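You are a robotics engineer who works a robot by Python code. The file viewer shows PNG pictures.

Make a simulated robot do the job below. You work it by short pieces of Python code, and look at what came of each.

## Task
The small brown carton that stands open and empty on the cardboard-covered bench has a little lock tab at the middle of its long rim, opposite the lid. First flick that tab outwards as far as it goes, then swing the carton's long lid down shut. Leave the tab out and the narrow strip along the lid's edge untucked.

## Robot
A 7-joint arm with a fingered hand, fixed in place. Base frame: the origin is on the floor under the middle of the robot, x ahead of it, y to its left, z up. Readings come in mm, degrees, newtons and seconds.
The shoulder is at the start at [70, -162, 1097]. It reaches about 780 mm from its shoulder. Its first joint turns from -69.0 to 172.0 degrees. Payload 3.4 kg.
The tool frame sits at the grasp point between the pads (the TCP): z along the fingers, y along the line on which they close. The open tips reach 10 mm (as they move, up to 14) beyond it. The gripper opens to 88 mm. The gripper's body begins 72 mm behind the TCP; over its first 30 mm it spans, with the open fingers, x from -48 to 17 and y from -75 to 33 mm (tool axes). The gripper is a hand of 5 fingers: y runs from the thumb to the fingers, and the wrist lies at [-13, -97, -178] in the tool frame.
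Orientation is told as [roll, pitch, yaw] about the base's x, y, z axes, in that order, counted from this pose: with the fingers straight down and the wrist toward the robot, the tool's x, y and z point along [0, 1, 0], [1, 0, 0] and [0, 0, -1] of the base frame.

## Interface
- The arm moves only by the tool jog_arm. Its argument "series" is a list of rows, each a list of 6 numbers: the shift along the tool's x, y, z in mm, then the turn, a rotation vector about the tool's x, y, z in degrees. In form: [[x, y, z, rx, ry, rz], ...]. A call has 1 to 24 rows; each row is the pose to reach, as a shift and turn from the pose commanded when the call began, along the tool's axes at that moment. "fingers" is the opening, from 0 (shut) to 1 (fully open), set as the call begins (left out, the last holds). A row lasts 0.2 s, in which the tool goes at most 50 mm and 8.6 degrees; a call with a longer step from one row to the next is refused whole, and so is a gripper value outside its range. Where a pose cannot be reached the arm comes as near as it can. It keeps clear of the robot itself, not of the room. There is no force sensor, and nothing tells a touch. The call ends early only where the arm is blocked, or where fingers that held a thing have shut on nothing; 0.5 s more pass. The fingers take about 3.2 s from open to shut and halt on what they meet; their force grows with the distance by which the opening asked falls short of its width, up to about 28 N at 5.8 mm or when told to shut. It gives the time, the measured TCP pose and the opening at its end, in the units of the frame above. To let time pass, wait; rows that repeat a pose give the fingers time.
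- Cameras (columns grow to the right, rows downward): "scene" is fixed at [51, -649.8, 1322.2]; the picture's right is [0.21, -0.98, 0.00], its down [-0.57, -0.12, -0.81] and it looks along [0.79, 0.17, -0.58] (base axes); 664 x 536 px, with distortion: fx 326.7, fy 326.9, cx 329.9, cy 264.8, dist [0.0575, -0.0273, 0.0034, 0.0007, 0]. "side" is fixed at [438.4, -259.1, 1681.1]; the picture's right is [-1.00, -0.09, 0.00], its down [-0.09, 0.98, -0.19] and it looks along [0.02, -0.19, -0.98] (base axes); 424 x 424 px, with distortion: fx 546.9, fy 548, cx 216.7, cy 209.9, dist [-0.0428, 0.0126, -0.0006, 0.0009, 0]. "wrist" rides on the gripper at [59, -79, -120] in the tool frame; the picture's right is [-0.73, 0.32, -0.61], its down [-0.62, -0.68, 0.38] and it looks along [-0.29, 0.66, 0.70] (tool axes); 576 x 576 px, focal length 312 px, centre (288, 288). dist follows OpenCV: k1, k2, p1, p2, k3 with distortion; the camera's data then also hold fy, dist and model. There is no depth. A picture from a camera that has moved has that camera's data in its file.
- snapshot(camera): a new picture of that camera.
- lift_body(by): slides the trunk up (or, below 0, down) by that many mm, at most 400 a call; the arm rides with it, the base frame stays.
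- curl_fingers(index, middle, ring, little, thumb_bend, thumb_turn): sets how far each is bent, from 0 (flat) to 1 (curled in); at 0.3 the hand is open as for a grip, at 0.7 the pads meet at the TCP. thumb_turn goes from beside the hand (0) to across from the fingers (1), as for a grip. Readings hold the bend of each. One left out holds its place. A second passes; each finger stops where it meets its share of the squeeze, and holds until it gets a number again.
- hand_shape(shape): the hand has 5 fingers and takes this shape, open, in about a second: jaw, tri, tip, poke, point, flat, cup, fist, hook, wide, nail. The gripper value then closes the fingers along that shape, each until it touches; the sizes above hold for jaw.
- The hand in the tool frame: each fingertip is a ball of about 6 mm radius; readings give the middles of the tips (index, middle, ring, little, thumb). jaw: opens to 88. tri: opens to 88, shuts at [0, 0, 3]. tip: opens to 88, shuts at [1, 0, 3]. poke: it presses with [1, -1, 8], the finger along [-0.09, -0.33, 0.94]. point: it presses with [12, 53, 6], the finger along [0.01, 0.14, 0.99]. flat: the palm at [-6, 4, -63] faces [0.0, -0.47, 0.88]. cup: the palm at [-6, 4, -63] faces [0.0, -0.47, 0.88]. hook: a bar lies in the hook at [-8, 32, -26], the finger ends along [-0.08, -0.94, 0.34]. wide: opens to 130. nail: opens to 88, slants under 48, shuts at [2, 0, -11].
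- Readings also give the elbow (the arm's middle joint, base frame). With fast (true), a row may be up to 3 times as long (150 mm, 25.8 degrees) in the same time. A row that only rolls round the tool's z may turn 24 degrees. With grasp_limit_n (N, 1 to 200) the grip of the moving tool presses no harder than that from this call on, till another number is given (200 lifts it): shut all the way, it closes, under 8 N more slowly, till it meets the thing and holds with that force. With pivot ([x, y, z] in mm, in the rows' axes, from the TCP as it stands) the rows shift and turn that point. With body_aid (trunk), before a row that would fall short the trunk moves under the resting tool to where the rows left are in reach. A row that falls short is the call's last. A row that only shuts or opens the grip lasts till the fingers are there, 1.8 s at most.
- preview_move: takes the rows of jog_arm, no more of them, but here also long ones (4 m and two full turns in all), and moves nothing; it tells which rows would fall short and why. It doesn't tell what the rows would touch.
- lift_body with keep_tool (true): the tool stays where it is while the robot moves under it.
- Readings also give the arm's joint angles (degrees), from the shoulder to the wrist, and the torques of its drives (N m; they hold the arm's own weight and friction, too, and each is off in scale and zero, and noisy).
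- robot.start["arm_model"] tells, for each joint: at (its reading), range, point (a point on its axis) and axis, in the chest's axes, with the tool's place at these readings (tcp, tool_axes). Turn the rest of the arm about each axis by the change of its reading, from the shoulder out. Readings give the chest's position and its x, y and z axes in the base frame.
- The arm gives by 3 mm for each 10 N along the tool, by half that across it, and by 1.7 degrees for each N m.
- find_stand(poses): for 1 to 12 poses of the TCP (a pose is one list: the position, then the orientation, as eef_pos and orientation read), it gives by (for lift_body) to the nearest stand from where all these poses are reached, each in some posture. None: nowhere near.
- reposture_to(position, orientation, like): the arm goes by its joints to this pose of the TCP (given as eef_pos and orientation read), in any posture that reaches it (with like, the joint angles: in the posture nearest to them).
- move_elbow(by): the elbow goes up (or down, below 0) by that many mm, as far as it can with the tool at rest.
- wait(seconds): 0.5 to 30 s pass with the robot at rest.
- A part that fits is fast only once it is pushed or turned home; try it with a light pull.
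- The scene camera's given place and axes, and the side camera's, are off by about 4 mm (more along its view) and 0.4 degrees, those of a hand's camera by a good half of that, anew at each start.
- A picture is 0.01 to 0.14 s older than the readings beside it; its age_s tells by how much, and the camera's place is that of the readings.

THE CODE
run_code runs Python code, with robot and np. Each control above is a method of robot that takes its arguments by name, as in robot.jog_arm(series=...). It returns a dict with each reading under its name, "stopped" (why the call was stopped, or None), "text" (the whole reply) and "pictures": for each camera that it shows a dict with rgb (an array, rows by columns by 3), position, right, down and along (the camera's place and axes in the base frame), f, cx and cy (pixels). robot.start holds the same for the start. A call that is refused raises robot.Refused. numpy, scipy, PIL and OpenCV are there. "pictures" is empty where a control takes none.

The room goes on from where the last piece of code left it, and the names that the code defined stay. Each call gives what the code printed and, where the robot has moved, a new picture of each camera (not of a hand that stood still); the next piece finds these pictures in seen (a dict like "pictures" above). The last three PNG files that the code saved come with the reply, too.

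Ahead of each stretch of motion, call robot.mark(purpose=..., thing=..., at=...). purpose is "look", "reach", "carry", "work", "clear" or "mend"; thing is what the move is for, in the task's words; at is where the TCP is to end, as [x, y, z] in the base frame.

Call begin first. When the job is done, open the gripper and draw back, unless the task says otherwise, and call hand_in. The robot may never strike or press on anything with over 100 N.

Request:
begin()

```text
The code runs in /workdir/runs/start0.
t: 0.0
eef_pos: [317.9, -447.4, 1091.7]
orientation: [0.1, 0.1, 0.1]
grip_width: 87.8
shape: jaw
bend: [0.3, 0.3, 0.3, 0.3, 0.3, 0.97]
fingertips: [[5.4, 48.2, 2.0], [-8.4, 49.5, 3.2], [-23.4, 50.1, 0.5], [-36.4, 47.9, -16.0], [-0.3, -50.2, 1.0]]
joint angles: [23.3, 146.9, -42.6, 110.4, -21.8, 38.4, 146.6]
joint torques: [1.0, 8.29, 3.6, -3.85, 0.15, -0.41, 0.02]
elbow: [-12.2, -349.0, 1330.0]
trunk travel left (down, up): [-583.0, 357.0]
chest position: [-1.0, -2.5, 1096.7]
chest axes: [[1.0, 0.0, 0.0004], [0.0, 1.0, 0.0022], [-0.0004, -0.0022, 1.0]]
at 0 s; pictures: scene, wrist, side
```

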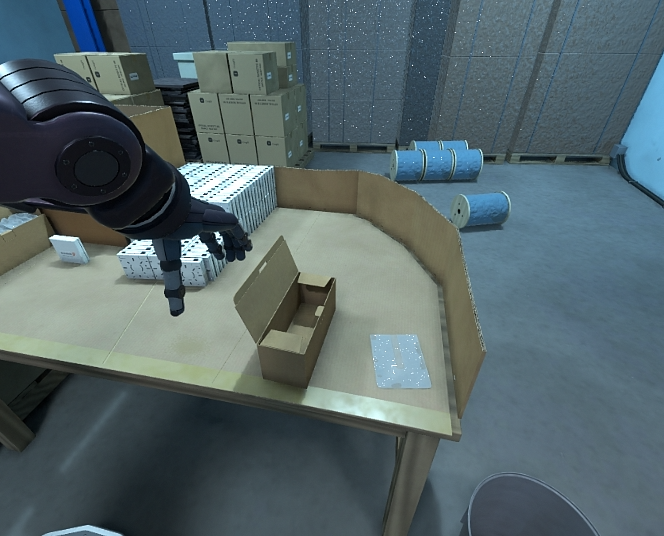

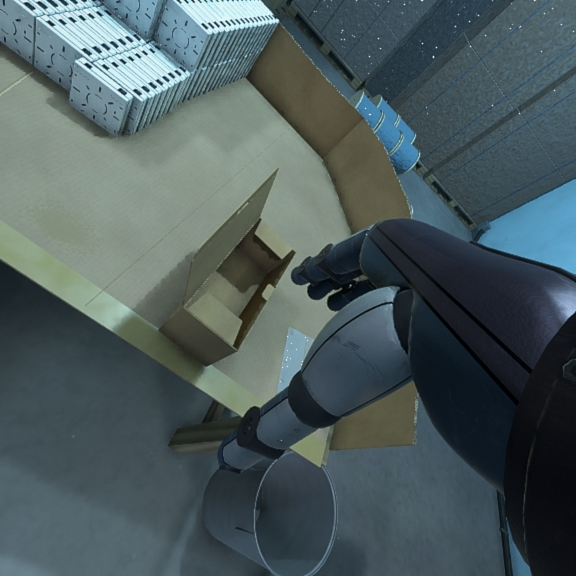

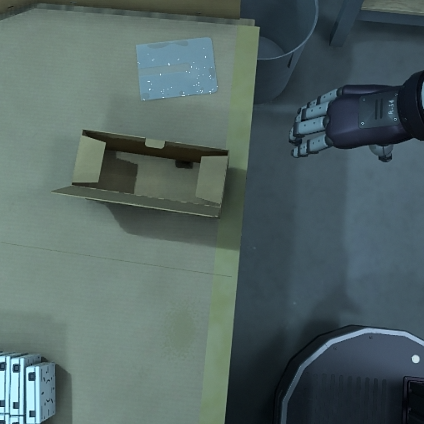

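```python
import numpy as np, cv2
from PIL import Image
S=robot.start
print({k:v for k,v in S.items() if k not in('pictures','text')})
P=S['pictures']
for k,v in P.items():
    print(k,{a:(b if a!='rgb' else b.shape) for a,b in v.items()})
def crop(p,x0,y0,x1,y1,s,name,grid=True):
    im=p['rgb'][y0:y1,x0:x1]
    im=cv2.resize(im,None,fx=s,fy=s,interpolation=cv2.INTER_CUBIC)
    im=np.clip(255*(im/255.)**0.75,0,255).astype(np.uint8).copy()
    if grid:
        for x in range((x0//10+1)*10,x1,10):
            X=int((x-x0+.5)*s); cv2.line(im,(X,0),(X,8),(255,255,0),1)
            if x%20==0: cv2.putText(im,str(x),(X-12,20),0,0.4,(255,255,0),1)
        for y in range((y0//10+1)*10,y1,10):
            Y=int((y-y0+.5)*s); cv2.line(im,(0,Y),(8,Y),(255,255,0),1)
            if y%20==0: cv2.putText(im,str(y),(10,Y+4),0,0.4,(255,255,0),1)
    Image.fromarray(im).save(name)
crop(P['scene'],220,225,350,400,6,'a.png')
crop(P['wrist'],150,160,310,380,5,'b.png')
crop(P['side'],40,110,240,235,6,'c.png')
```

```text
{'stopped': None, 't': 0.0, 'eef_pos': [317.9, -447.4, 1091.7], 'orientation': [0.1, 0.1, 0.1], 'grip_width': 87.8, 'shape': 'jaw', 'bend': [0.3, 0.3, 0.3, 0.3, 0.3, 0.97], 'fingertips': [[5.4, 48.2, 2.0], [-8.4, 49.5, 3.2], [-23.4, 50.1, 0.5], [-36.4, 47.9, -16.0], [-0.3, -50.2, 1.0]], 'joint angles': [23.3, 146.9, -42.6, 110.4, -21.8, 38.4, 146.6], 'joint torques': [1.0, 8.29, 3.6, -3.85, 0.15, -0.41, 0.02], 'elbow': [-12.2, -349.0, 1330.0], 'trunk travel left (down, up)': [-583.0, 357.0], 'chest position': [-1.0, -2.5, 1096.7], 'chest axes': [[1.0, 0.0, 0.0004], [0.0, 1.0, 0.0022], [-0.0004, -0.0022, 1.0]], 'arm_model': {'at': [23.3, 146.9, -42.63, 110.39, -21.79, 38.41, 146.61], 'range': [[-66.0, 170.0], [-23.0, 147.0], [-147.0, 147.0], [2.0, 144.0], [-164.0, 164.0], [-81.0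, 81.0], [-172.0, 172.0]], 'point': [[70.5, -92.7, 0.2], [70.5, -159.2, 0.3], [39.8, -209.7, 71.8], [-8.4, -343.6, 237.1], [65.0, -392.3, 231.1], [222.2, -453.1, 175.5], [255.3, -453.2, 131.5]], 'axis': [[0.0, -1.0, 0.0022], [-0.9186, -0.0009, -0.3952], [-0.3311, -0.5444, 0.7708], [0.4634, 0.6178, 0.6353], [0.8858, -0.3423, -0.3132], [0.4392, 0.8364, 0.328], [0.6011, -0.0023, -0.7991]], 'slides': [False, False, False, False, False, False, False], 'tcp': [318.9, -441.1, -2.5], 'tool_axes': [[-0.0008, 1.0, -0.0035], [1.0, 0.0008, -0.0009], [-0.0009, -0.0035, -1.0]]}}
scene {'position': array([  51. , -649.8, 1322.2]), 'right': array([ 0.208 , -0.9781,  0.    ]), 'down': array([-0.5704, -0.1213, -0.8123]), 'along': array([ 0.7946,  0.169 , -0.5832]), 'f': 326.7, 'cx': 329.9, 'cy': 264.8, 'fy': 326.9, 'dist': array([ 0.0575, -0.0273,  0.0034,  0.0007,  0.    ]), 'model': 'radial', 'age_s': 0.038, 'rgb': (536, 664, 3)}
wrist {'position': array([ 239.2, -386.8, 1213. ]), 'right': array([ 0.3232, -0.7264,  0.6065]), 'down': array([-0.6798, -0.6241, -0.3852]), 'along': array([ 0.6583, -0.2878, -0.6956]), 'f': 312.4, 'cx': 288.0, 'cy': 288.0, 'age_s': 0.026, 'rgb': (576, 576, 3)}
side {'position': array([ 438.4, -259.1, 1681.1]), 'right': array([-0.9956, -0.0938,  0.    ]), 'down': array([-0.0921,  0.9777, -0.1886]), 'along': array([ 0.0177, -0.1877, -0.9821]), 'f': 546.9, 'cx': 216.7, 'cy': 209.9, 'fy': 548.0, 'dist': array([-0.0428,  0.0126, -0.0006,  0.0009,  0.    ]), 'model': 'radial', 'age_s': 0.042, 'rgb': (424, 424, 3)}
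at 0 s; pictures: a.png, b.png, c.png
```

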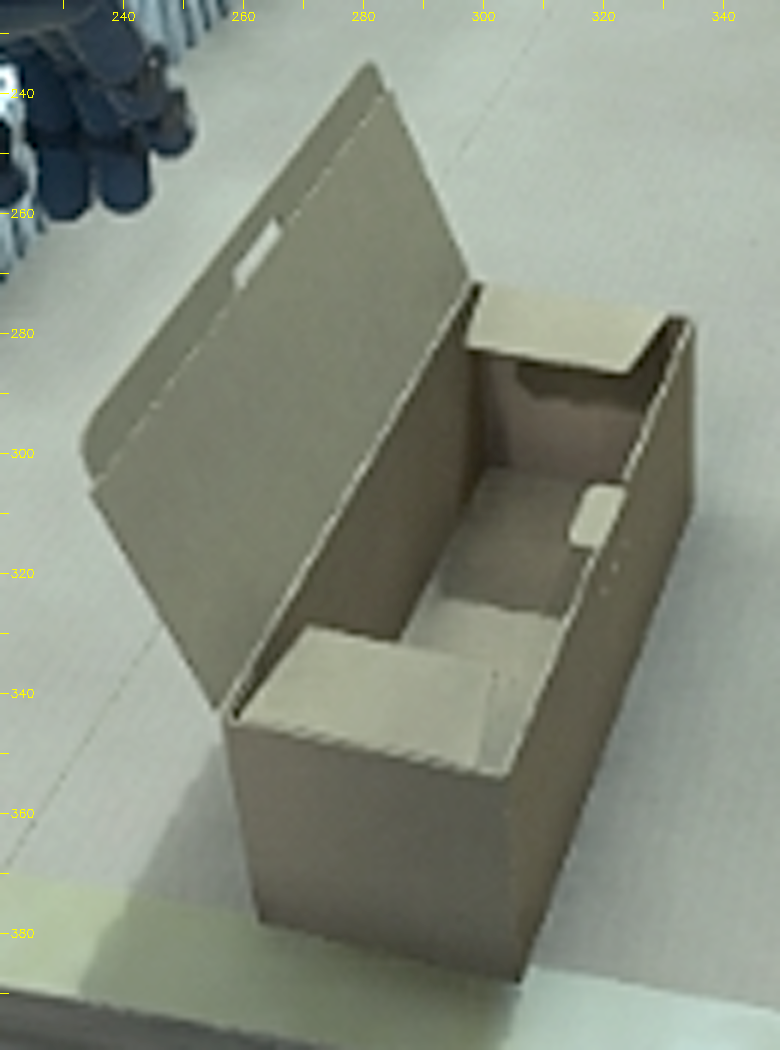

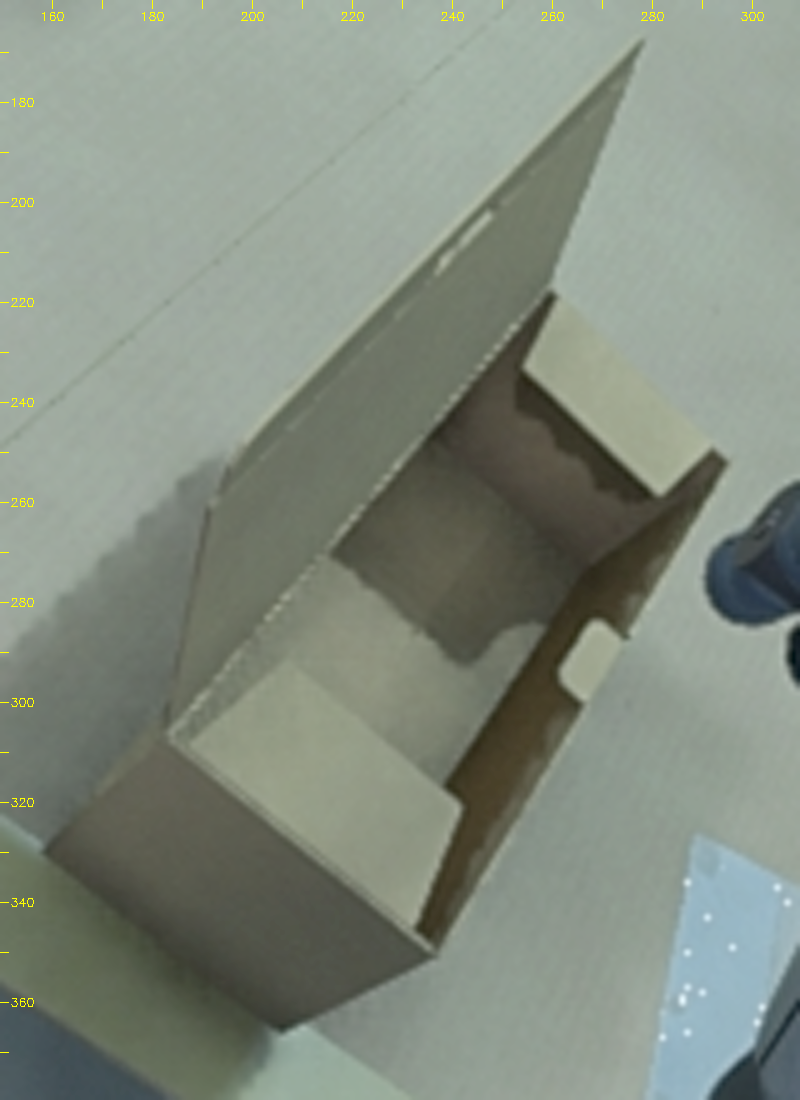

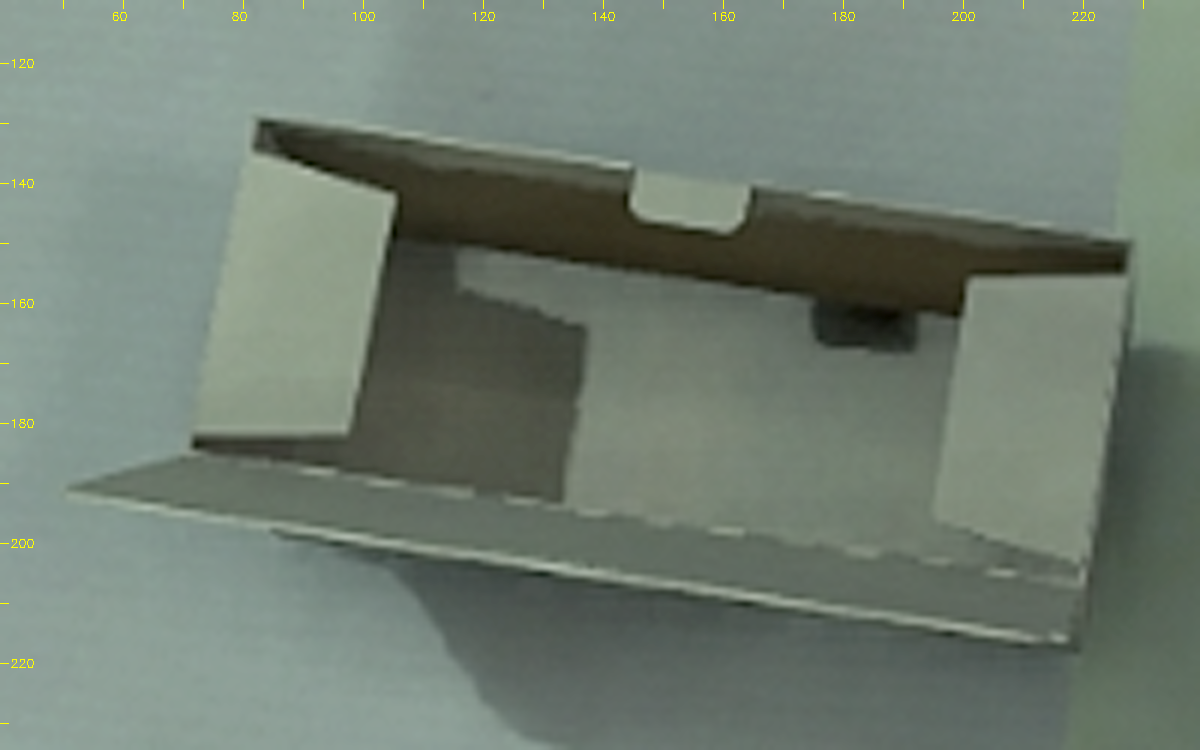

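```python
from scipy.optimize import least_squares
from scipy.spatial.transform import Rotation as Rot
def camR(p):
    M=np.array([p['right'],p['down'],p['along']]); U,_,V=np.linalg.svd(M); return U@V
def Kof(p): return np.array([[p['f'],0,p['cx']],[0,p.get('fy',p['f']),p['cy']],[0,0,1.]])
def proj(p,X):
    X=np.atleast_2d(np.array(X,float)); c=(X-p['position'])@camR(p).T
    uv,_=cv2.projectPoints(c,np.zeros(3),np.zeros(3),Kof(p),np.array(p.get('dist',np.zeros(5)),float))
    return uv[:,0]
def ray(p,uv):
    n=cv2.undistortPoints(np.array([[uv]],float),Kof(p),np.array(p.get('dist',np.zeros(5)),float))[0,0]
    d=camR(p).T@np.array([n[0],n[1],1]); return np.array(p['position'],float),d/np.linalg.norm(d)
def tri(obs):
    A=np.zeros((3,3));b=np.zeros(3)
    for p,uv in obs:
        o,d=ray(p,uv);M=np.eye(3)-np.outer(d,d);A+=M;b+=M@o
    X=np.linalg.solve(A,b)
    return X,[np.round(proj(p,X)[0]-uv,1) for p,uv in obs]
def atz(p,uv,z):
    o,d=ray(p,uv);return o+d*(z-o[2])/d[2]
sc=lambda X,Y:(P['scene'],np.array([220+X/6-.5,225+Y/6-.5]))
wr=lambda X,Y:(P['wrist'],np.array([150+X/5-.5,160+Y/5-.5]))
si=lambda X,Y:(P['side'],np.array([40+X/6-.5,110+Y/6-.5]))
pts=dict(
 near_front=[sc(508,776),wr(436,955),si(1132,241)],
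 far_front=[sc(692,318),wr(729,461),si(256,118)],
 near_hinge=[sc(224,716),wr(167,738),si(1084,582)],
 far_hinge=[sc(474,282),wr(555,290),si(190,452)],
 tab_base_far=[sc(626,487),wr(628,639),si(634,167)],
 tab_base_near=[sc(598,550),wr(586,704),si(752,184)],
 tab_tip_mid=[sc(578,512),wr(575,647),si(686,227)],
 near_front_bot=[sc(522,984),wr(283,1032)],
 near_hinge_bot=[sc(260,920),wr(45,852)],
 lid_far_crease=[sc(391,92),wr(634,80)],
 lid_near_crease=[sc(92,492),wr(209,508)],
 strip_far=[sc(372,62),wr(644,40),si(66,490)],
 strip_near=[sc(82,440),wr(238,447),si(1075,645)],
 nflap1=[sc(308,628),wr(290,660),si(934,518)],
 nflap2=[sc(492,664),wr(463,806),si(968,278)],
 fflap1=[sc(467,347),wr(523,368),si(350,434)],
 fflap2=[sc(630,373),wr(660,497),si(396,194)],
)
W={}
for k,o in pts.items():
    X,e=tri(o);W[k]=X;print(k,X.round(1),e)
```

```text
near_front [ 444.1 -519.3  824.1] [array([ 1.6, -2.4]), array([-0.4,  3.1]), array([0. , 2.8])]
far_front [ 685.4 -530.1  826.6] [array([ 1.1, -2.2]), array([-0.1,  2.6]), array([0.2, 3.4])]
near_hinge [ 447.5 -423.4  826.6] [array([ 1.9, -2.6]), array([-0.3,  3.4]), array([0.5, 3.2])]
far_hinge [ 688.4 -436.3  828.5] [array([ 1.4, -2.1]), array([-0.7,  2.1]), array([0.9, 2.9])]
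tab_base_far [ 580.7 -526.3  826.3] [array([ 1.3, -2.5]), array([-0.4,  2.9]), array([0.2, 3.1])]
tab_base_near [ 547.9 -524.2  825.3] [array([ 1.7, -2.6]), array([-0.4,  3. ]), array([0.3, 3.5])]
tab_tip_mid [ 564.9 -511.6  824.6] [array([ 1.3, -2.2]), array([-0.3,  2.7]), array([0.2, 2.9])]
near_front_bot [ 447.5 -518.   710.3] [array([ 1.4, -2.3]), array([-2.8,  1.8])]
near_hinge_bot [ 451.2 -419.9  712.7] [array([ 1.5, -2.1]), array([-3. ,  1.6])]
lid_far_crease [ 685.5 -404.8  918.2] [array([ 0.2, -1.6]), array([-1.6,  1.8])]
lid_near_crease [ 452.  -388.8  912.7] [array([ 1.2, -2.1]), array([-3.3,  2.1])]
strip_far [ 684.9 -401.4  933. ] [array([ 1.4, -2. ]), array([0.1, 2.4]), array([1.2, 3.9])]
strip_near [ 449.2 -389.2  937.8] [array([ 0.1, -2.8]), array([-1.1,  5.8]), array([-0.9,  1.6])]
nflap1 [ 488.9 -436.9  828.1] [array([ 1.9, -2.8]), array([-0.9,  3.4]), array([0.5, 3. ])]
nflap2 [ 486.4 -503.1  827.6] [array([ 2.1, -2.8]), array([-0.7,  3. ]), array([0.5, 3.2])]
fflap1 [ 647.  -444.8  827. ] [array([ 1.2, -2.2]), array([-0.1,  2.8]), array([0.5, 3.3])]
fflap2 [ 644.5 -512.6  826.7] [array([ 0.9, -2.1]), array([-0. ,  2.8]), array([0.1, 3.1])]
at 0 s; pictures: none, as the robot has not moved
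```

```python
R0=np.array([[0,1,0],[1,0,0],[0,0,-1.]]).T
def Rof(o): return Rot.from_euler('xyz',o,degrees=True).as_matrix()@R0
def oof(R): return Rot.from_matrix(R@R0.T).as_euler('xyz',degrees=True)
def tipsW(r): return np.array(r['eef_pos'])+np.array(r['fingertips'])@Rof(r['orientation']).T
def crop(p,x0,y0,x1,y1,s,name,marks=None,g=0.7,lines=None):
    im=p['rgb'][y0:y1,x0:x1]
    im=cv2.resize(im,None,fx=s,fy=s,interpolation=cv2.INTER_CUBIC)
    im=np.clip(255*(im/255.)**g,0,255).astype(np.uint8).copy()
    for x in range((x0//10+1)*10,x1,10):
        X=int((x-x0+.5)*s); cv2.line(im,(X,0),(X,8),(255,255,0),1)
        if x%20==0: cv2.putText(im,str(x),(X-12,20),0,0.4,(255,255,0),1)
    for y in range((y0//10+1)*10,y1,10):
        Y=int((y-y0+.5)*s); cv2.line(im,(0,Y),(8,Y),(255,255,0),1)
        if y%20==0: cv2.putText(im,str(y),(10,Y+4),0,0.4,(255,255,0),1)
    f=lambda uv:(int((uv[0]-x0+.5)*s),int((uv[1]-y0+.5)*s))
    if marks is not None:
        for uv in proj(p,marks): cv2.circle(im,f(uv),3,(255,0,0),-1)
    if lines is not None:
        for L in lines:
            uv=proj(p,L)
            for a,b in zip(uv[:-1],uv[1:]): cv2.line(im,f(a),f(b),(255,0,255),1)
    Image.fromarray(im).save(name)
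T=tipsW(S);print(T)
crop(P['scene'],140,190,270,330,6,'a.png',T)
crop(P['wrist'],200,220,380,490,4,'b.png',T)
crop(P['side'],275,70,424,180,7,'c.png',T)
```

```text
[[ 366.08694813 -441.91240716 1089.62530602]
 [ 367.40888958 -455.70800554 1088.39895526]
 [ 368.03974254 -470.71161689 1091.07171995]
 [ 365.89124697 -483.74416468 1107.55282018]
 [ 267.69892723 -447.78587216 1090.78709493]]
at 0 s; pictures: a.png, b.png, c.png
```

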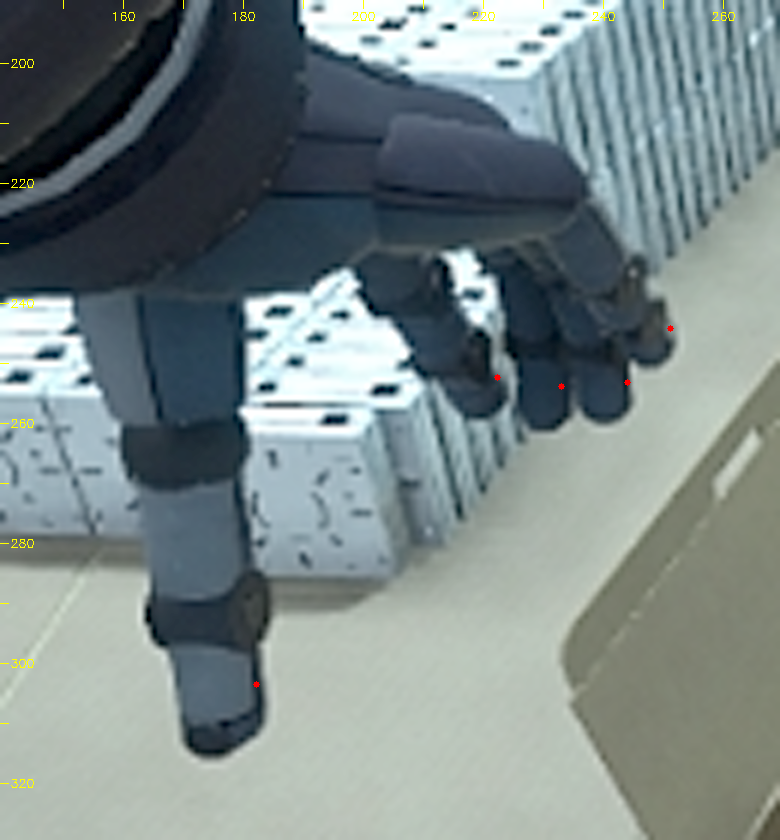

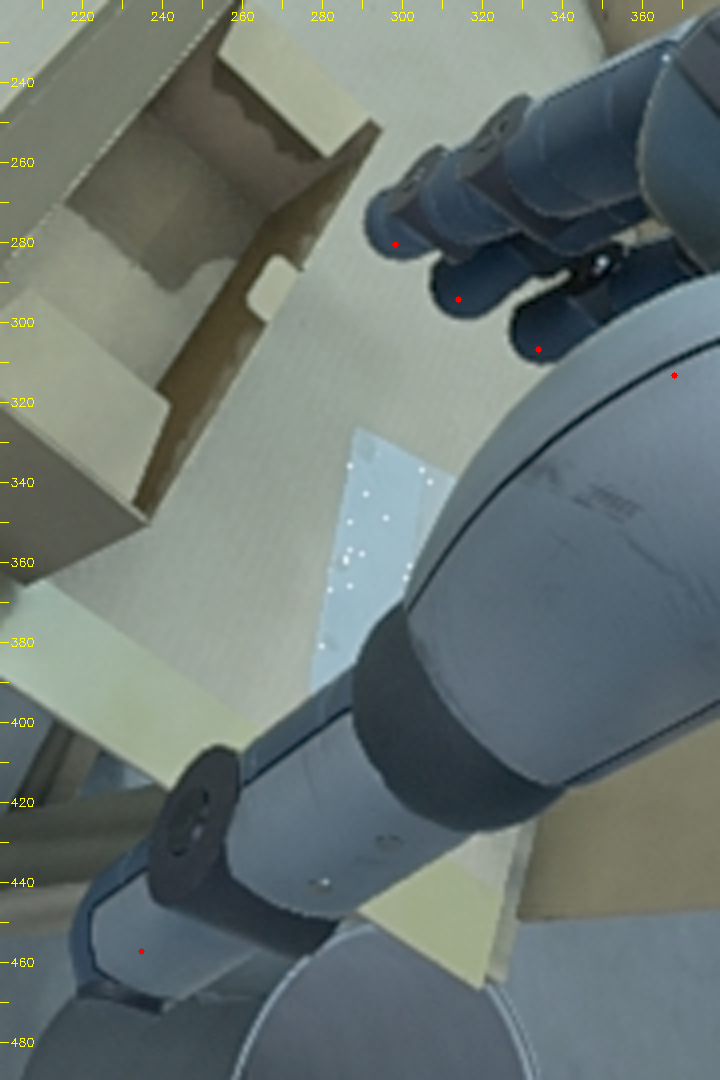

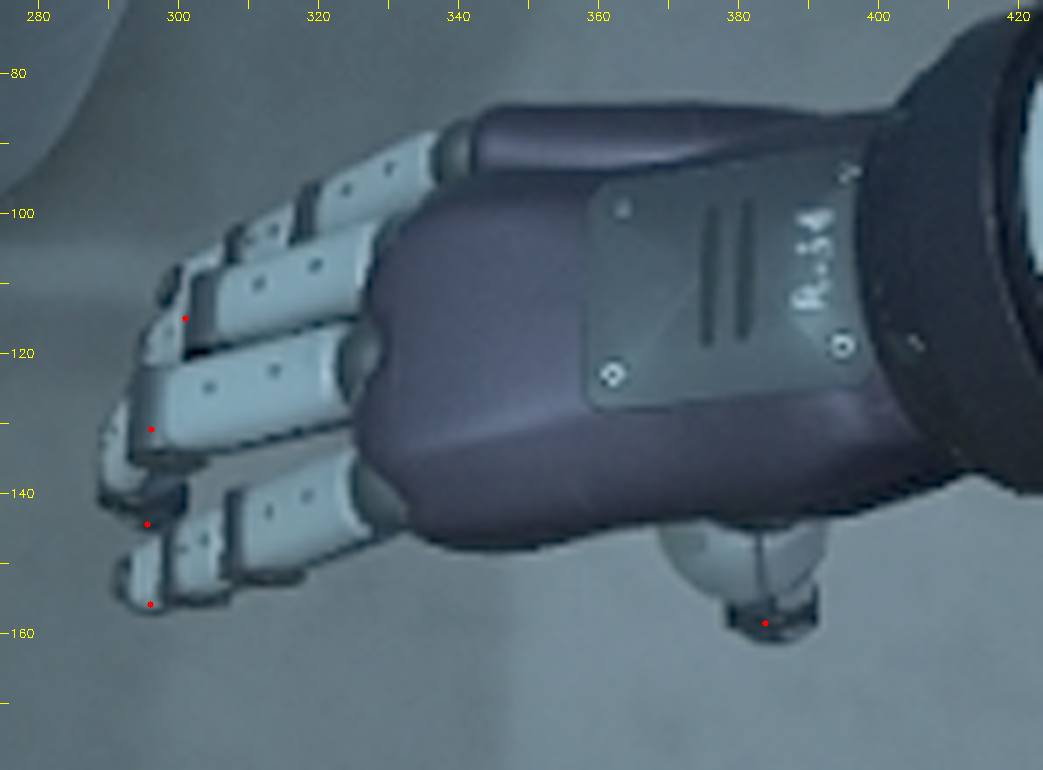

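```python
def snap(cam,n=4):
    ps=[robot.snapshot(camera=cam)['pictures'][cam] for i in range(n)]
    p=dict(ps[-1]); p['rgb']=np.mean([q['rgb'] for q in ps],0).round().astype(np.uint8); return p
A0={c:snap(c,6) for c in('scene','wrist','side')}
crop(A0['scene'],300,290,345,340,20,'a.png',g=0.6)
crop(A0['wrist'],240,265,295,325,16,'b.png',g=0.6)
crop(A0['side'],125,122,195,172,16,'c.png',g=0.6)
```

```text
at 0 s; pictures: a.png, b.png, c.png
```

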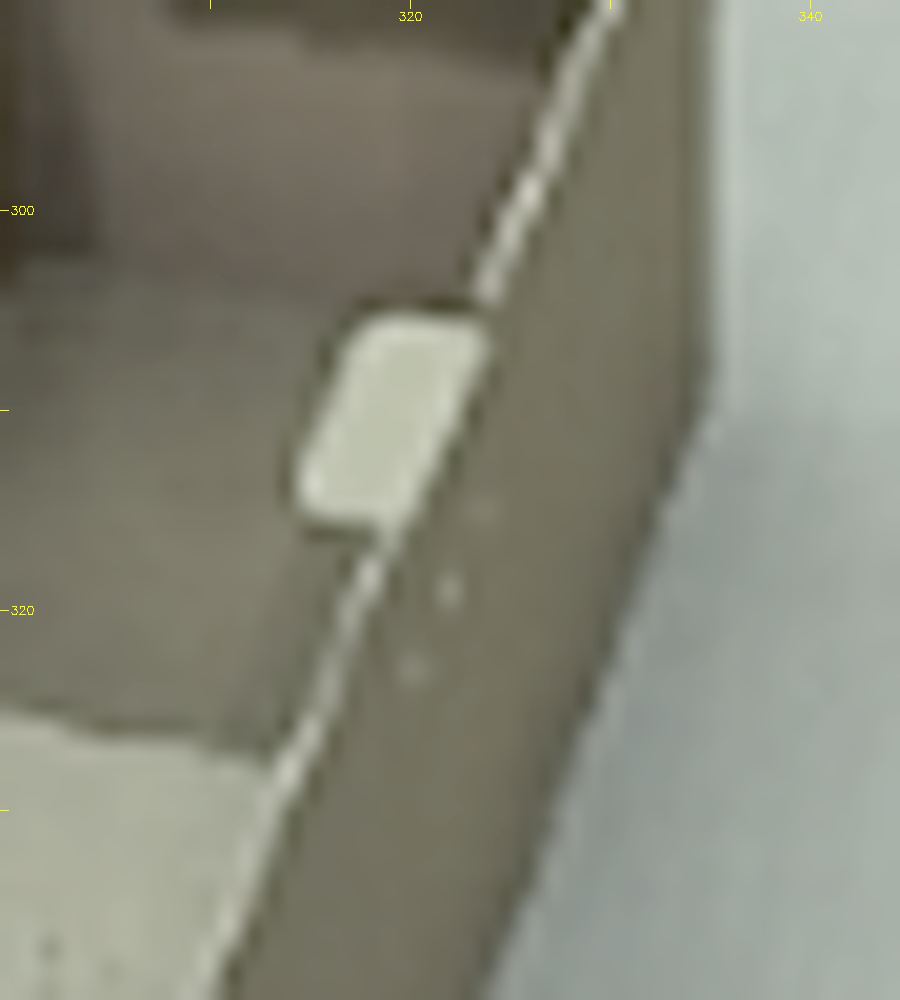

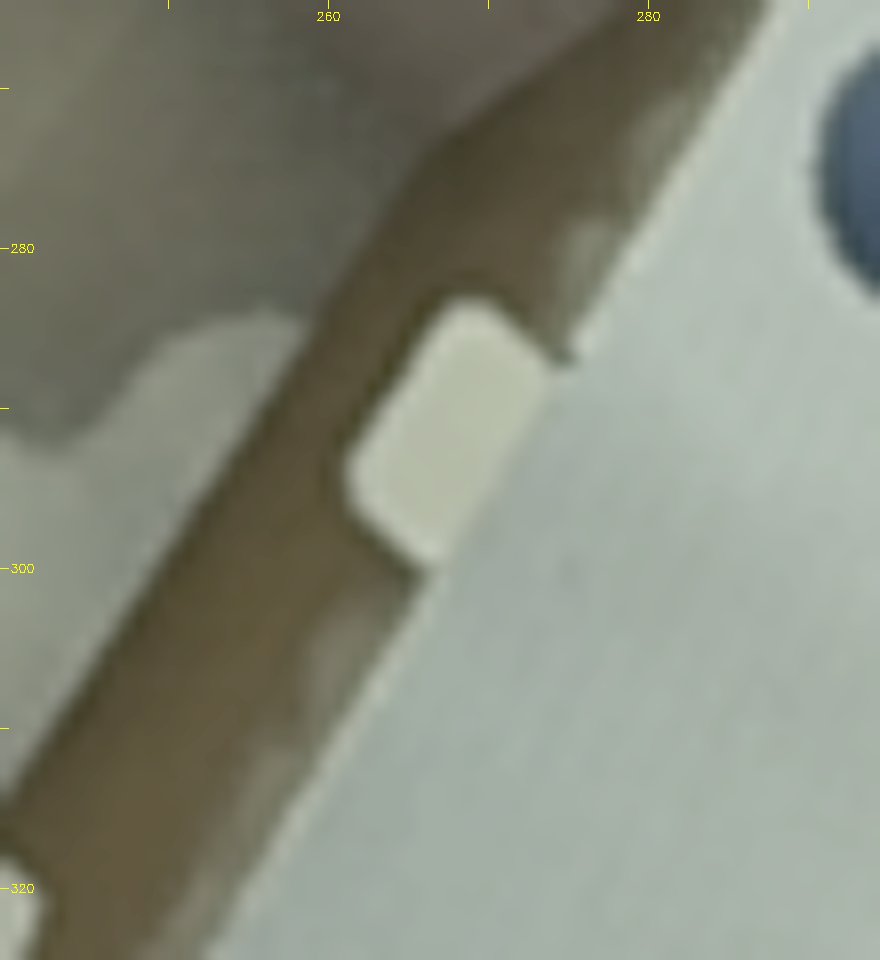

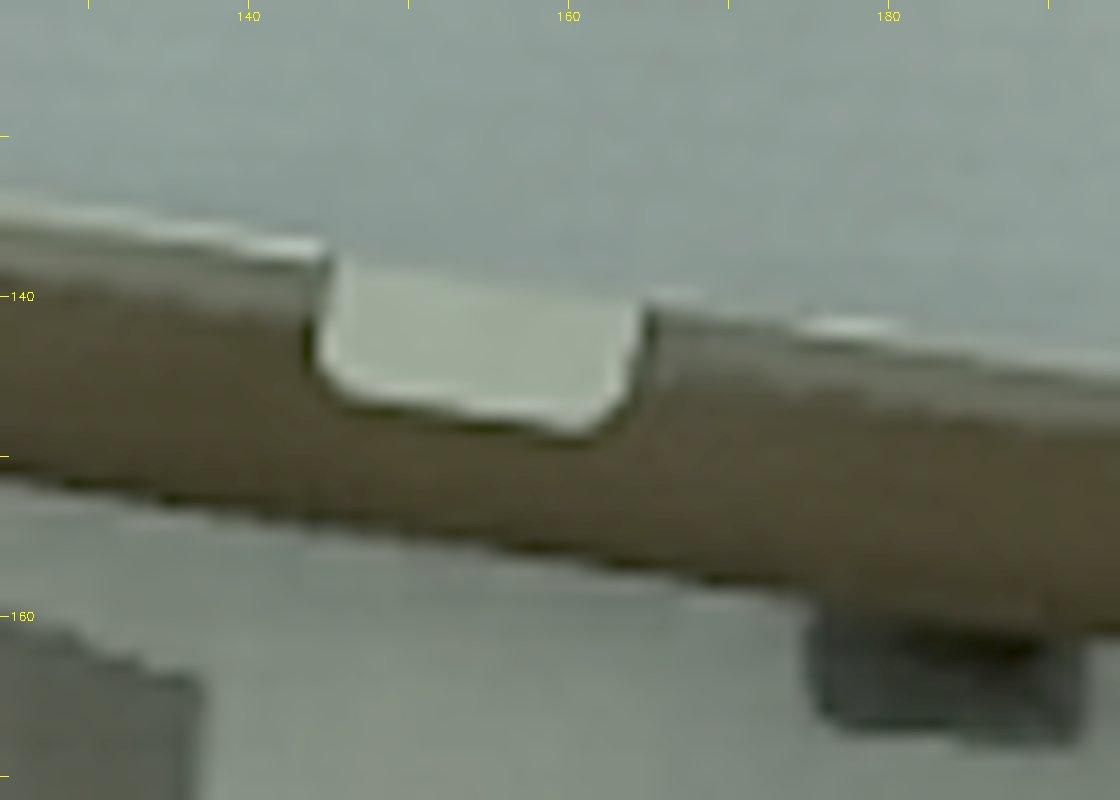

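```python
def adj(p,d):
    q=dict(p);M=camR(p); M2=Rot.from_rotvec(np.radians(d[3:])).as_matrix()@M
    q['right'],q['down'],q['along']=M2; q['position']=np.array(p['position'])+M.T@d[:3]; return q
names=['scene','wrist','side']
cn=lambda p:[n for n in names if P[n] is p][0]
tipobs=[('scene',0,(140+481/6-.5,190+393/6-.5)),('scene',1,(140+545/6-.5,190+404/6-.5)),('scene',2,(140+606/6-.5,190+396/6-.5)),('scene',3,(140+650/6-.5,190+340/6-.5)),
('wrist',0,(200+398/4-.5,220+225/4-.5)),('wrist',1,(200+466/4-.5,220+285/4-.5)),('wrist',2,(200+544/4-.5,220+330/4-.5)),('side',0,(275+145/7-.5,70+585/7-.5))]
free=[k for k in pts if k not in('near_front','far_front','near_hinge','far_hinge','near_front_bot','near_hinge_bot','strip_near')]
def boxpts(b):
    x,y,z,a,L,Wd,H=b;u=np.array([np.cos(a),np.sin(a),0]);v=np.array([-np.sin(a),np.cos(a),0]);o=np.array([x,y,z]);k=np.array([0,0,1.])
    return dict(near_front=o-u*L/2,far_front=o+u*L/2,near_hinge=o-u*L/2+v*Wd,far_hinge=o+u*L/2+v*Wd,near_front_bot=o-u*L/2-k*H,near_hinge_bot=o-u*L/2+v*Wd-k*H)
def res(x):
    C={n:adj(P[n],x[6*i:6*i+6]) for i,n in enumerate(names)}
    B=boxpts(x[18:25]); B.update({k:x[25+3*i:28+3*i] for i,k in enumerate(free)})
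    r=[]
    for k,X in B.items():
        for p,uv in pts[k]: r+=list((proj(C[cn(p)],X)[0]-uv)/0.5)
    for n,i,uv in tipobs: r+=list((proj(C[n],T[i])[0]-uv)/1.5)
    r+=list(x[:18]/np.array([3,3,5,.3,.3,.3,2,2,3,.2,.2,.2,3,3,5,.3,.3,.3]))
    return np.array(r)
x0=np.r_[np.zeros(18),565,-525,826,-.05,241,95,114,np.concatenate([W[k] for k in free])]
sol=least_squares(res,x0);x=sol.x
D={n:x[6*i:6*i+6] for i,n in enumerate(names)};print({k:v.round(2) for k,v in D.items()});box=x[18:25].copy();print(box.round(3),sol.cost)
print(np.sqrt(np.diag(np.linalg.inv(sol.jac.T@sol.jac)))[18:25])
O=box[:3].copy();a=box[3];Bx=np.array([[np.cos(a),np.sin(a),0],[-np.sin(a),np.cos(a),0],[0,0,1]]).T
toB=lambda X:(np.array(X)-O)@Bx
frB=lambda q:O+np.array(q,float)@Bx.T
for i,k in enumerate(free):print(k,toB(x[25+3*i:28+3*i]).round(1))
C={n:adj(A0[n],D[n]) for n in names}
def onplane(p,uv,ax,val):
    o,d=ray(p,uv);o=toB(o);d=d@Bx;return o+d*(val-o[ax])/d[ax]
for X,Y in[(412,667),(449,588),(483,510)]:print(onplane(C['scene'],(300+X/20-.5,290+Y/20-.5),1,0))
```

```text
{'scene': array([ 1.07, -1.3 ,  6.18, -0.26, -0.12, -0.07]), 'wrist': array([-0.52,  2.13, -0.26,  0.18,  0.04, -0.03]), 'side': array([ 0.53,  1.77, -2.85,  0.25,  0.05,  0.14])}
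[ 5.65589e+02 -5.24296e+02  8.25534e+02 -5.00000e-02  2.43189e+02
  9.53870e+01  1.04668e+02] 13.701917694068865
[2.31388287 1.2253561  2.87412227 0.00314118 1.84068547 0.81719794
 1.47587516]
tab_base_far [16.3 -0.6  0.3]
tab_base_near [-16.6  -0.2  -0.6]
tab_tip_mid [-0.3 13.3 -1.5]
lid_far_crease [117.2 123.4  91.4]
lid_near_crease [-120.2  127.    89.4]
strip_far [116.4 129.2 105. ]
nflap1 [-79.8  84.1   2.2]
nflap2 [-79.4  17.8   2.1]
fflap1 [79.5 84.2 -0.2]
fflap2 [79.7 16.2 -0. ]
[-12.88481464   0.         -25.03937881]
[  1.80463088   0.         -27.18883896]
[ 15.81483407   0.         -28.42172584]
at 0 s; pictures: none, as the robot has not moved
```

```python
robot.mark(purpose="reach",thing="lock tab",at=[520,-500,880])
r=robot.hand_shape(shape='point');print(r['text'])
A1={c:adj(snap(c,2),D[c]) for c in names}
T1=tipsW(r)
crop(A1['scene'],100,150,290,330,5,'a.png',T1)
crop(A1['wrist'],200,180,440,490,3,'b.png',T1)
crop(A1['side'],265,60,424,200,6,'c.png',T1)
```

```text
t: 1.6
eef_pos: [318.1, -447.3, 1091.5]
orientation: [0.1, 0.1, 0.1]
grip_width: 0.0
shape: point
bend: [0.26, 0.96, 0.98, 0.96, 0.98, 0.62]
fingertips: [[11.4, 56.6, -0.9], [-8.1, -7.2, -42.6], [-20.4, -9.1, -50.0], [-32.2, -8.9, -51.5], [15.5, 28.3, -21.9]]
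joint angles: [23.3, 146.8, -42.6, 110.4, -21.8, 38.4, 146.6]
joint torques: [1.1, 8.3, 3.59, -3.92, 0.14, -0.36, 0.05]
elbow: [-12.2, -349.0, 1330.0]
trunk travel left (down, up): [-583.0, 357.0]
chest position: [-1.0, -2.5, 1096.7]
chest axes: [[1.0, 0.0, 0.0005], [0.0, 1.0, 0.0022], [-0.0005, -0.0022, 1.0]]
at 2 s; pictures: scene, wrist, side, a.png, b.png, c.png
```

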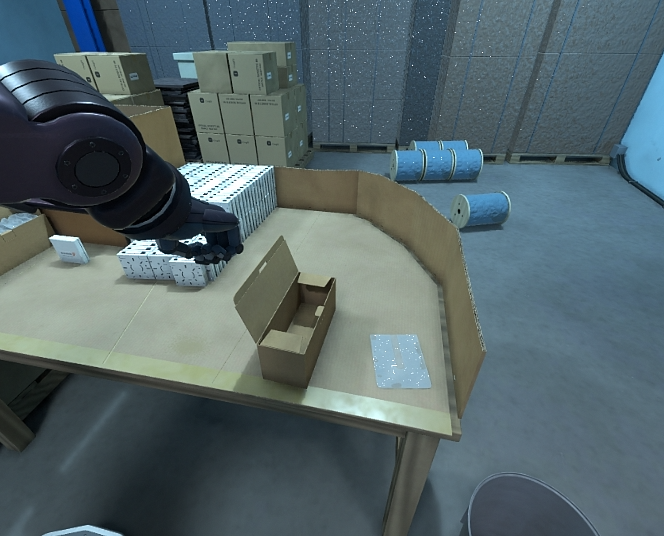

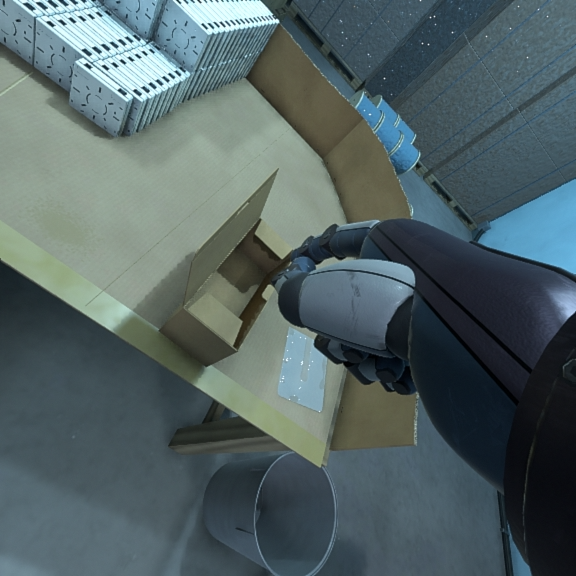

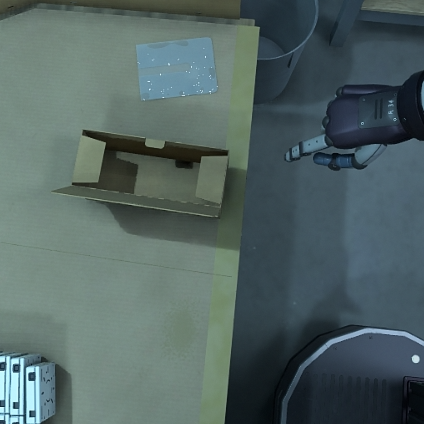

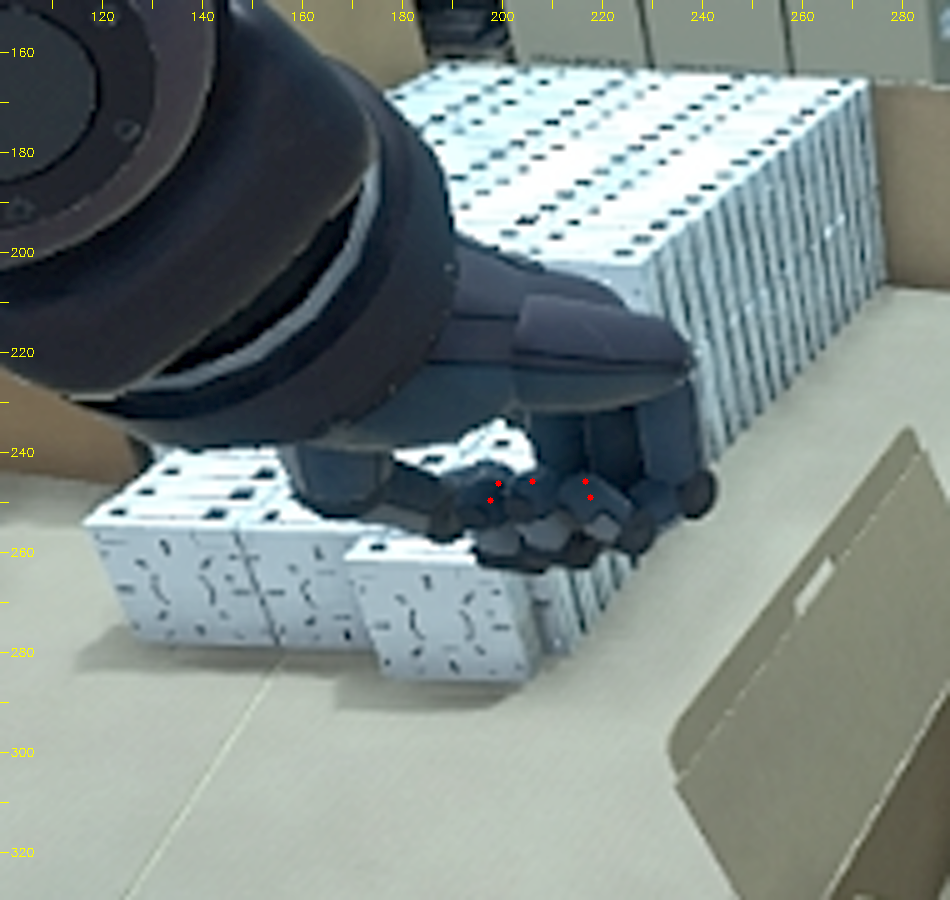

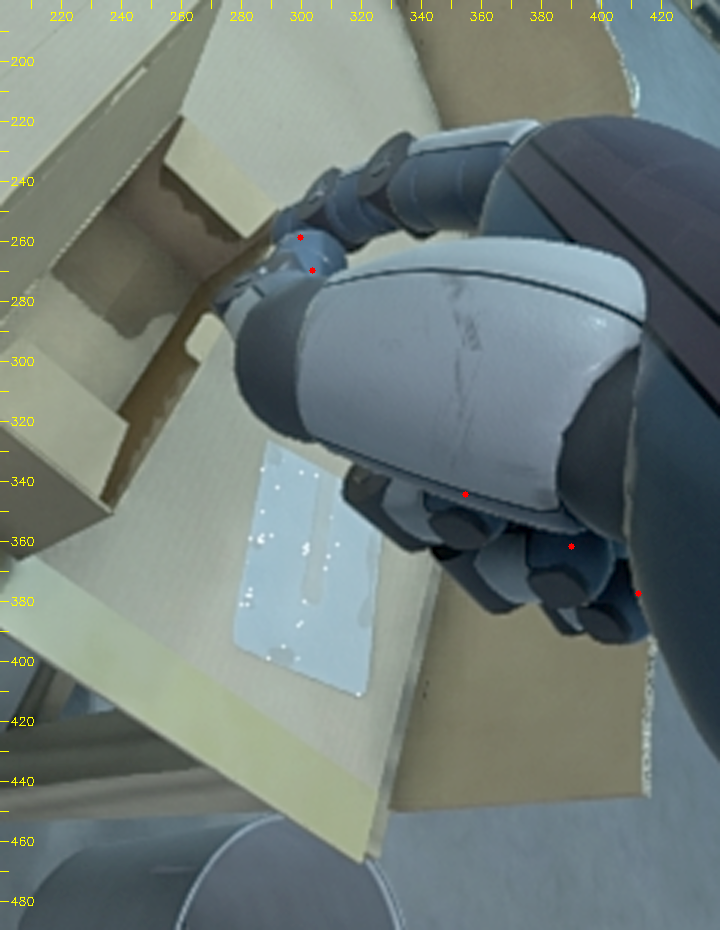

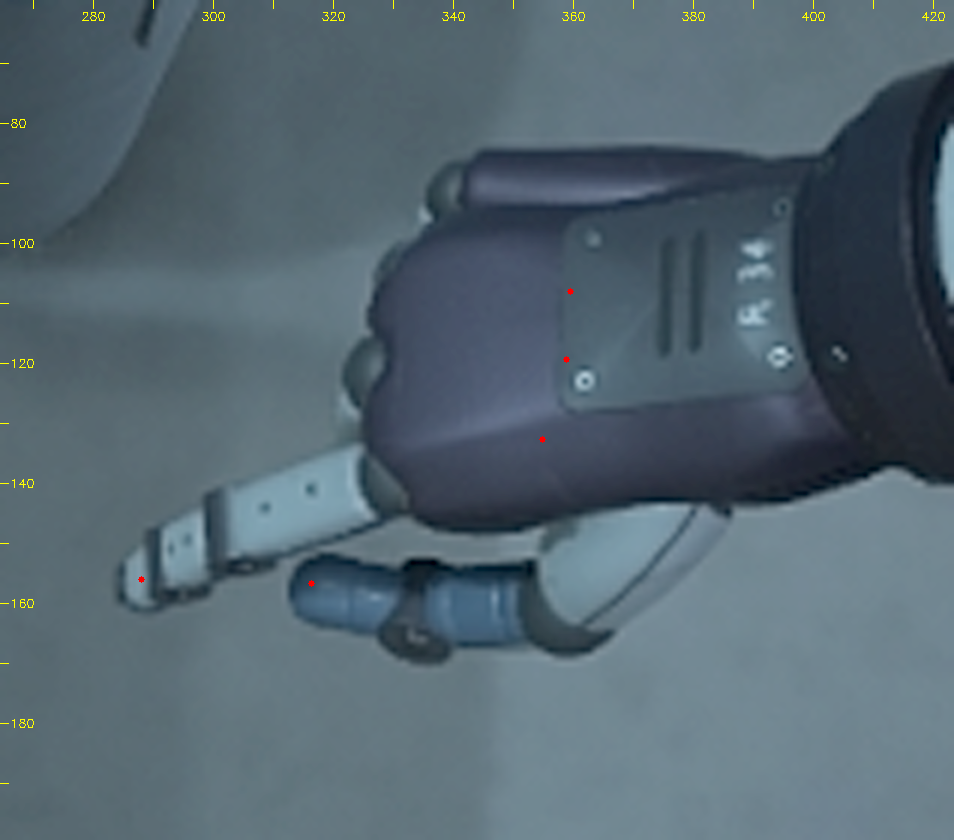

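```python
from scipy.spatial.transform import Slerp
from scipy.interpolate import CubicSpline, PchipInterpolator
st=r
def pose(): return np.array(st['eef_pos'],float),Rof(st['orientation'])
def tipT(): return np.array(st['fingertips'][0],float)
def tipB(): return toB(tipsW(st)[0])
def rows_of(path):
    p0,Ra=pose();rows=[]
    for q,R in path:
        p=frB(q)-R@tipT()
        rows.append([float(v) for v in np.r_[Ra.T@(p-p0),Rot.from_matrix(Ra.T@R).as_rotvec(degrees=True)]])
    return rows
def spline(keys,step=35,rstep=6,ease=True):
    qs=np.array([tipB()]+[k[0] for k in keys],float);Rs=Rot.from_matrix([pose()[1]]+[k[1] for k in keys])
    d=np.maximum(np.linalg.norm(np.diff(qs,axis=0),axis=1)/step,np.degrees((Rs[:-1].inv()*Rs[1:]).magnitude())/rstep)
    s=np.r_[0,np.cumsum(d)];f=PchipInterpolator(s,qs);sl=Slerp(s,Rs)
    n=max(1,int(np.ceil(s[-1]*(1.25 if ease else 1))));t=np.arange(1,n+1)/n
    if ease:t=0.5*t+0.5*(3*t**2-2*t**3)
    return [(f(v),sl(min(v,s[-1])).as_matrix()) for v in t*s[-1]]
def go(path,purpose=None,thing=None):
    global st
    if purpose:
        q,R=path[-1];robot.mark(purpose=purpose,thing=thing,at=[float(v) for v in (frB(q)-R@tipT()).round(1)])
    st=robot.jog_arm(series=rows_of(path))
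    print('stopped',st['stopped'],'t',st['t'],'tipB',tipB().round(1),'ori',st['orientation'],'J',st['joint angles'],'idx',st['fingertips'][0])
Rt=Rof([0,25,-10])
path=spline([([-25,32,95],Rof([0,22,-9])),([-2,28,22],Rt)])
print(len(path));print(robot.preview_move(series=rows_of(path))['text'])
```

```text
12
every row is in reach
fingertips at the last pose, as now bent (base frame): [[565.0, -494.0, 850.0], [523.0, -506.0, 914.0], [522.0, -519.0, 922.0], [520.0, -530.0, 923.0], [549.0, -488.0, 881.0]]
at 2 s; pictures: scene, wrist, side
```

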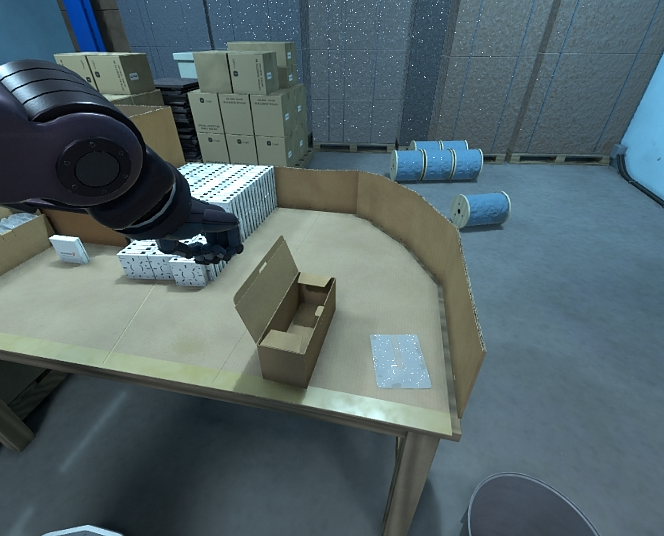

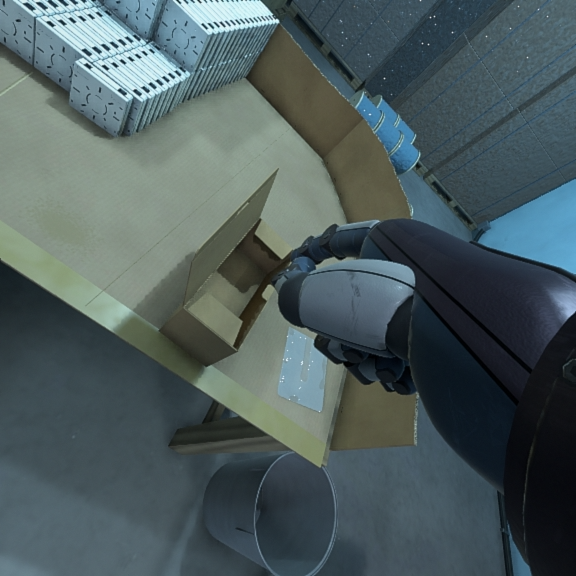

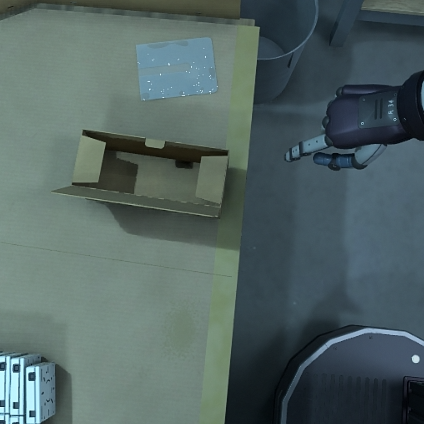

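```python
q,R=path[-1]
robot.mark(purpose="reach",thing="lock tab",at=[float(v) for v in (frB(q)-R@tipT()).round(1)])
st=robot.curl_fingers(thumb_bend=0.2,thumb_turn=0.97);print(st['fingertips'],st['bend'])
go(spline([([-25,32,95],Rof([0,22,-9])),([-2,28,22],Rt)]))
def look(n=3):
    return {c:adj(snap(c,n),D[c]) for c in names}
L,Wd,H=box[4:7]
def model():
    return [frB([[-L/2,0,0],[L/2,0,0],[L/2,Wd,0],[-L/2,Wd,0],[-L/2,0,0],[-L/2,0,-H],[L/2,0,-H]]),frB([[-16.4,0,0],[-16.4,13.3,-1.5],[16.4,13.3,-1.5],[16.4,0,0],[16.4,0,-27],[-16.4,0,-27],[-16.4,0,0]])]
A2=look();st2=st
crop(A2['scene'],240,240,360,400,6,'a.png',tipsW(st),lines=model())
crop(A2['wrist'],180,160,400,440,4,'b.png',tipsW(st),lines=model())
crop(A2['side'],60,90,240,230,6,'c.png',tipsW(st),lines=model())
```

```text
[[11.1, 52.8, -0.1], [-7.6, -5.7, -48.0], [-21.2, -7.7, -52.9], [-31.7, -8.4, -55.5], [4.0, -58.4, -1.6]] [0.29, 1.0, 1.0, 1.0, 0.16, 0.96]
stopped None t 6.9 tipB [-3.4 27.7 31.3] ori [-0.2, 24.5, -10.0] J [-65.6, 139.1, -2.9, 44.4, -8.6, 53.5, 154.0] idx [11.1, 52.8, -0.1]
at 7 s; pictures: scene, wrist, side, a.png, b.png, c.png
```

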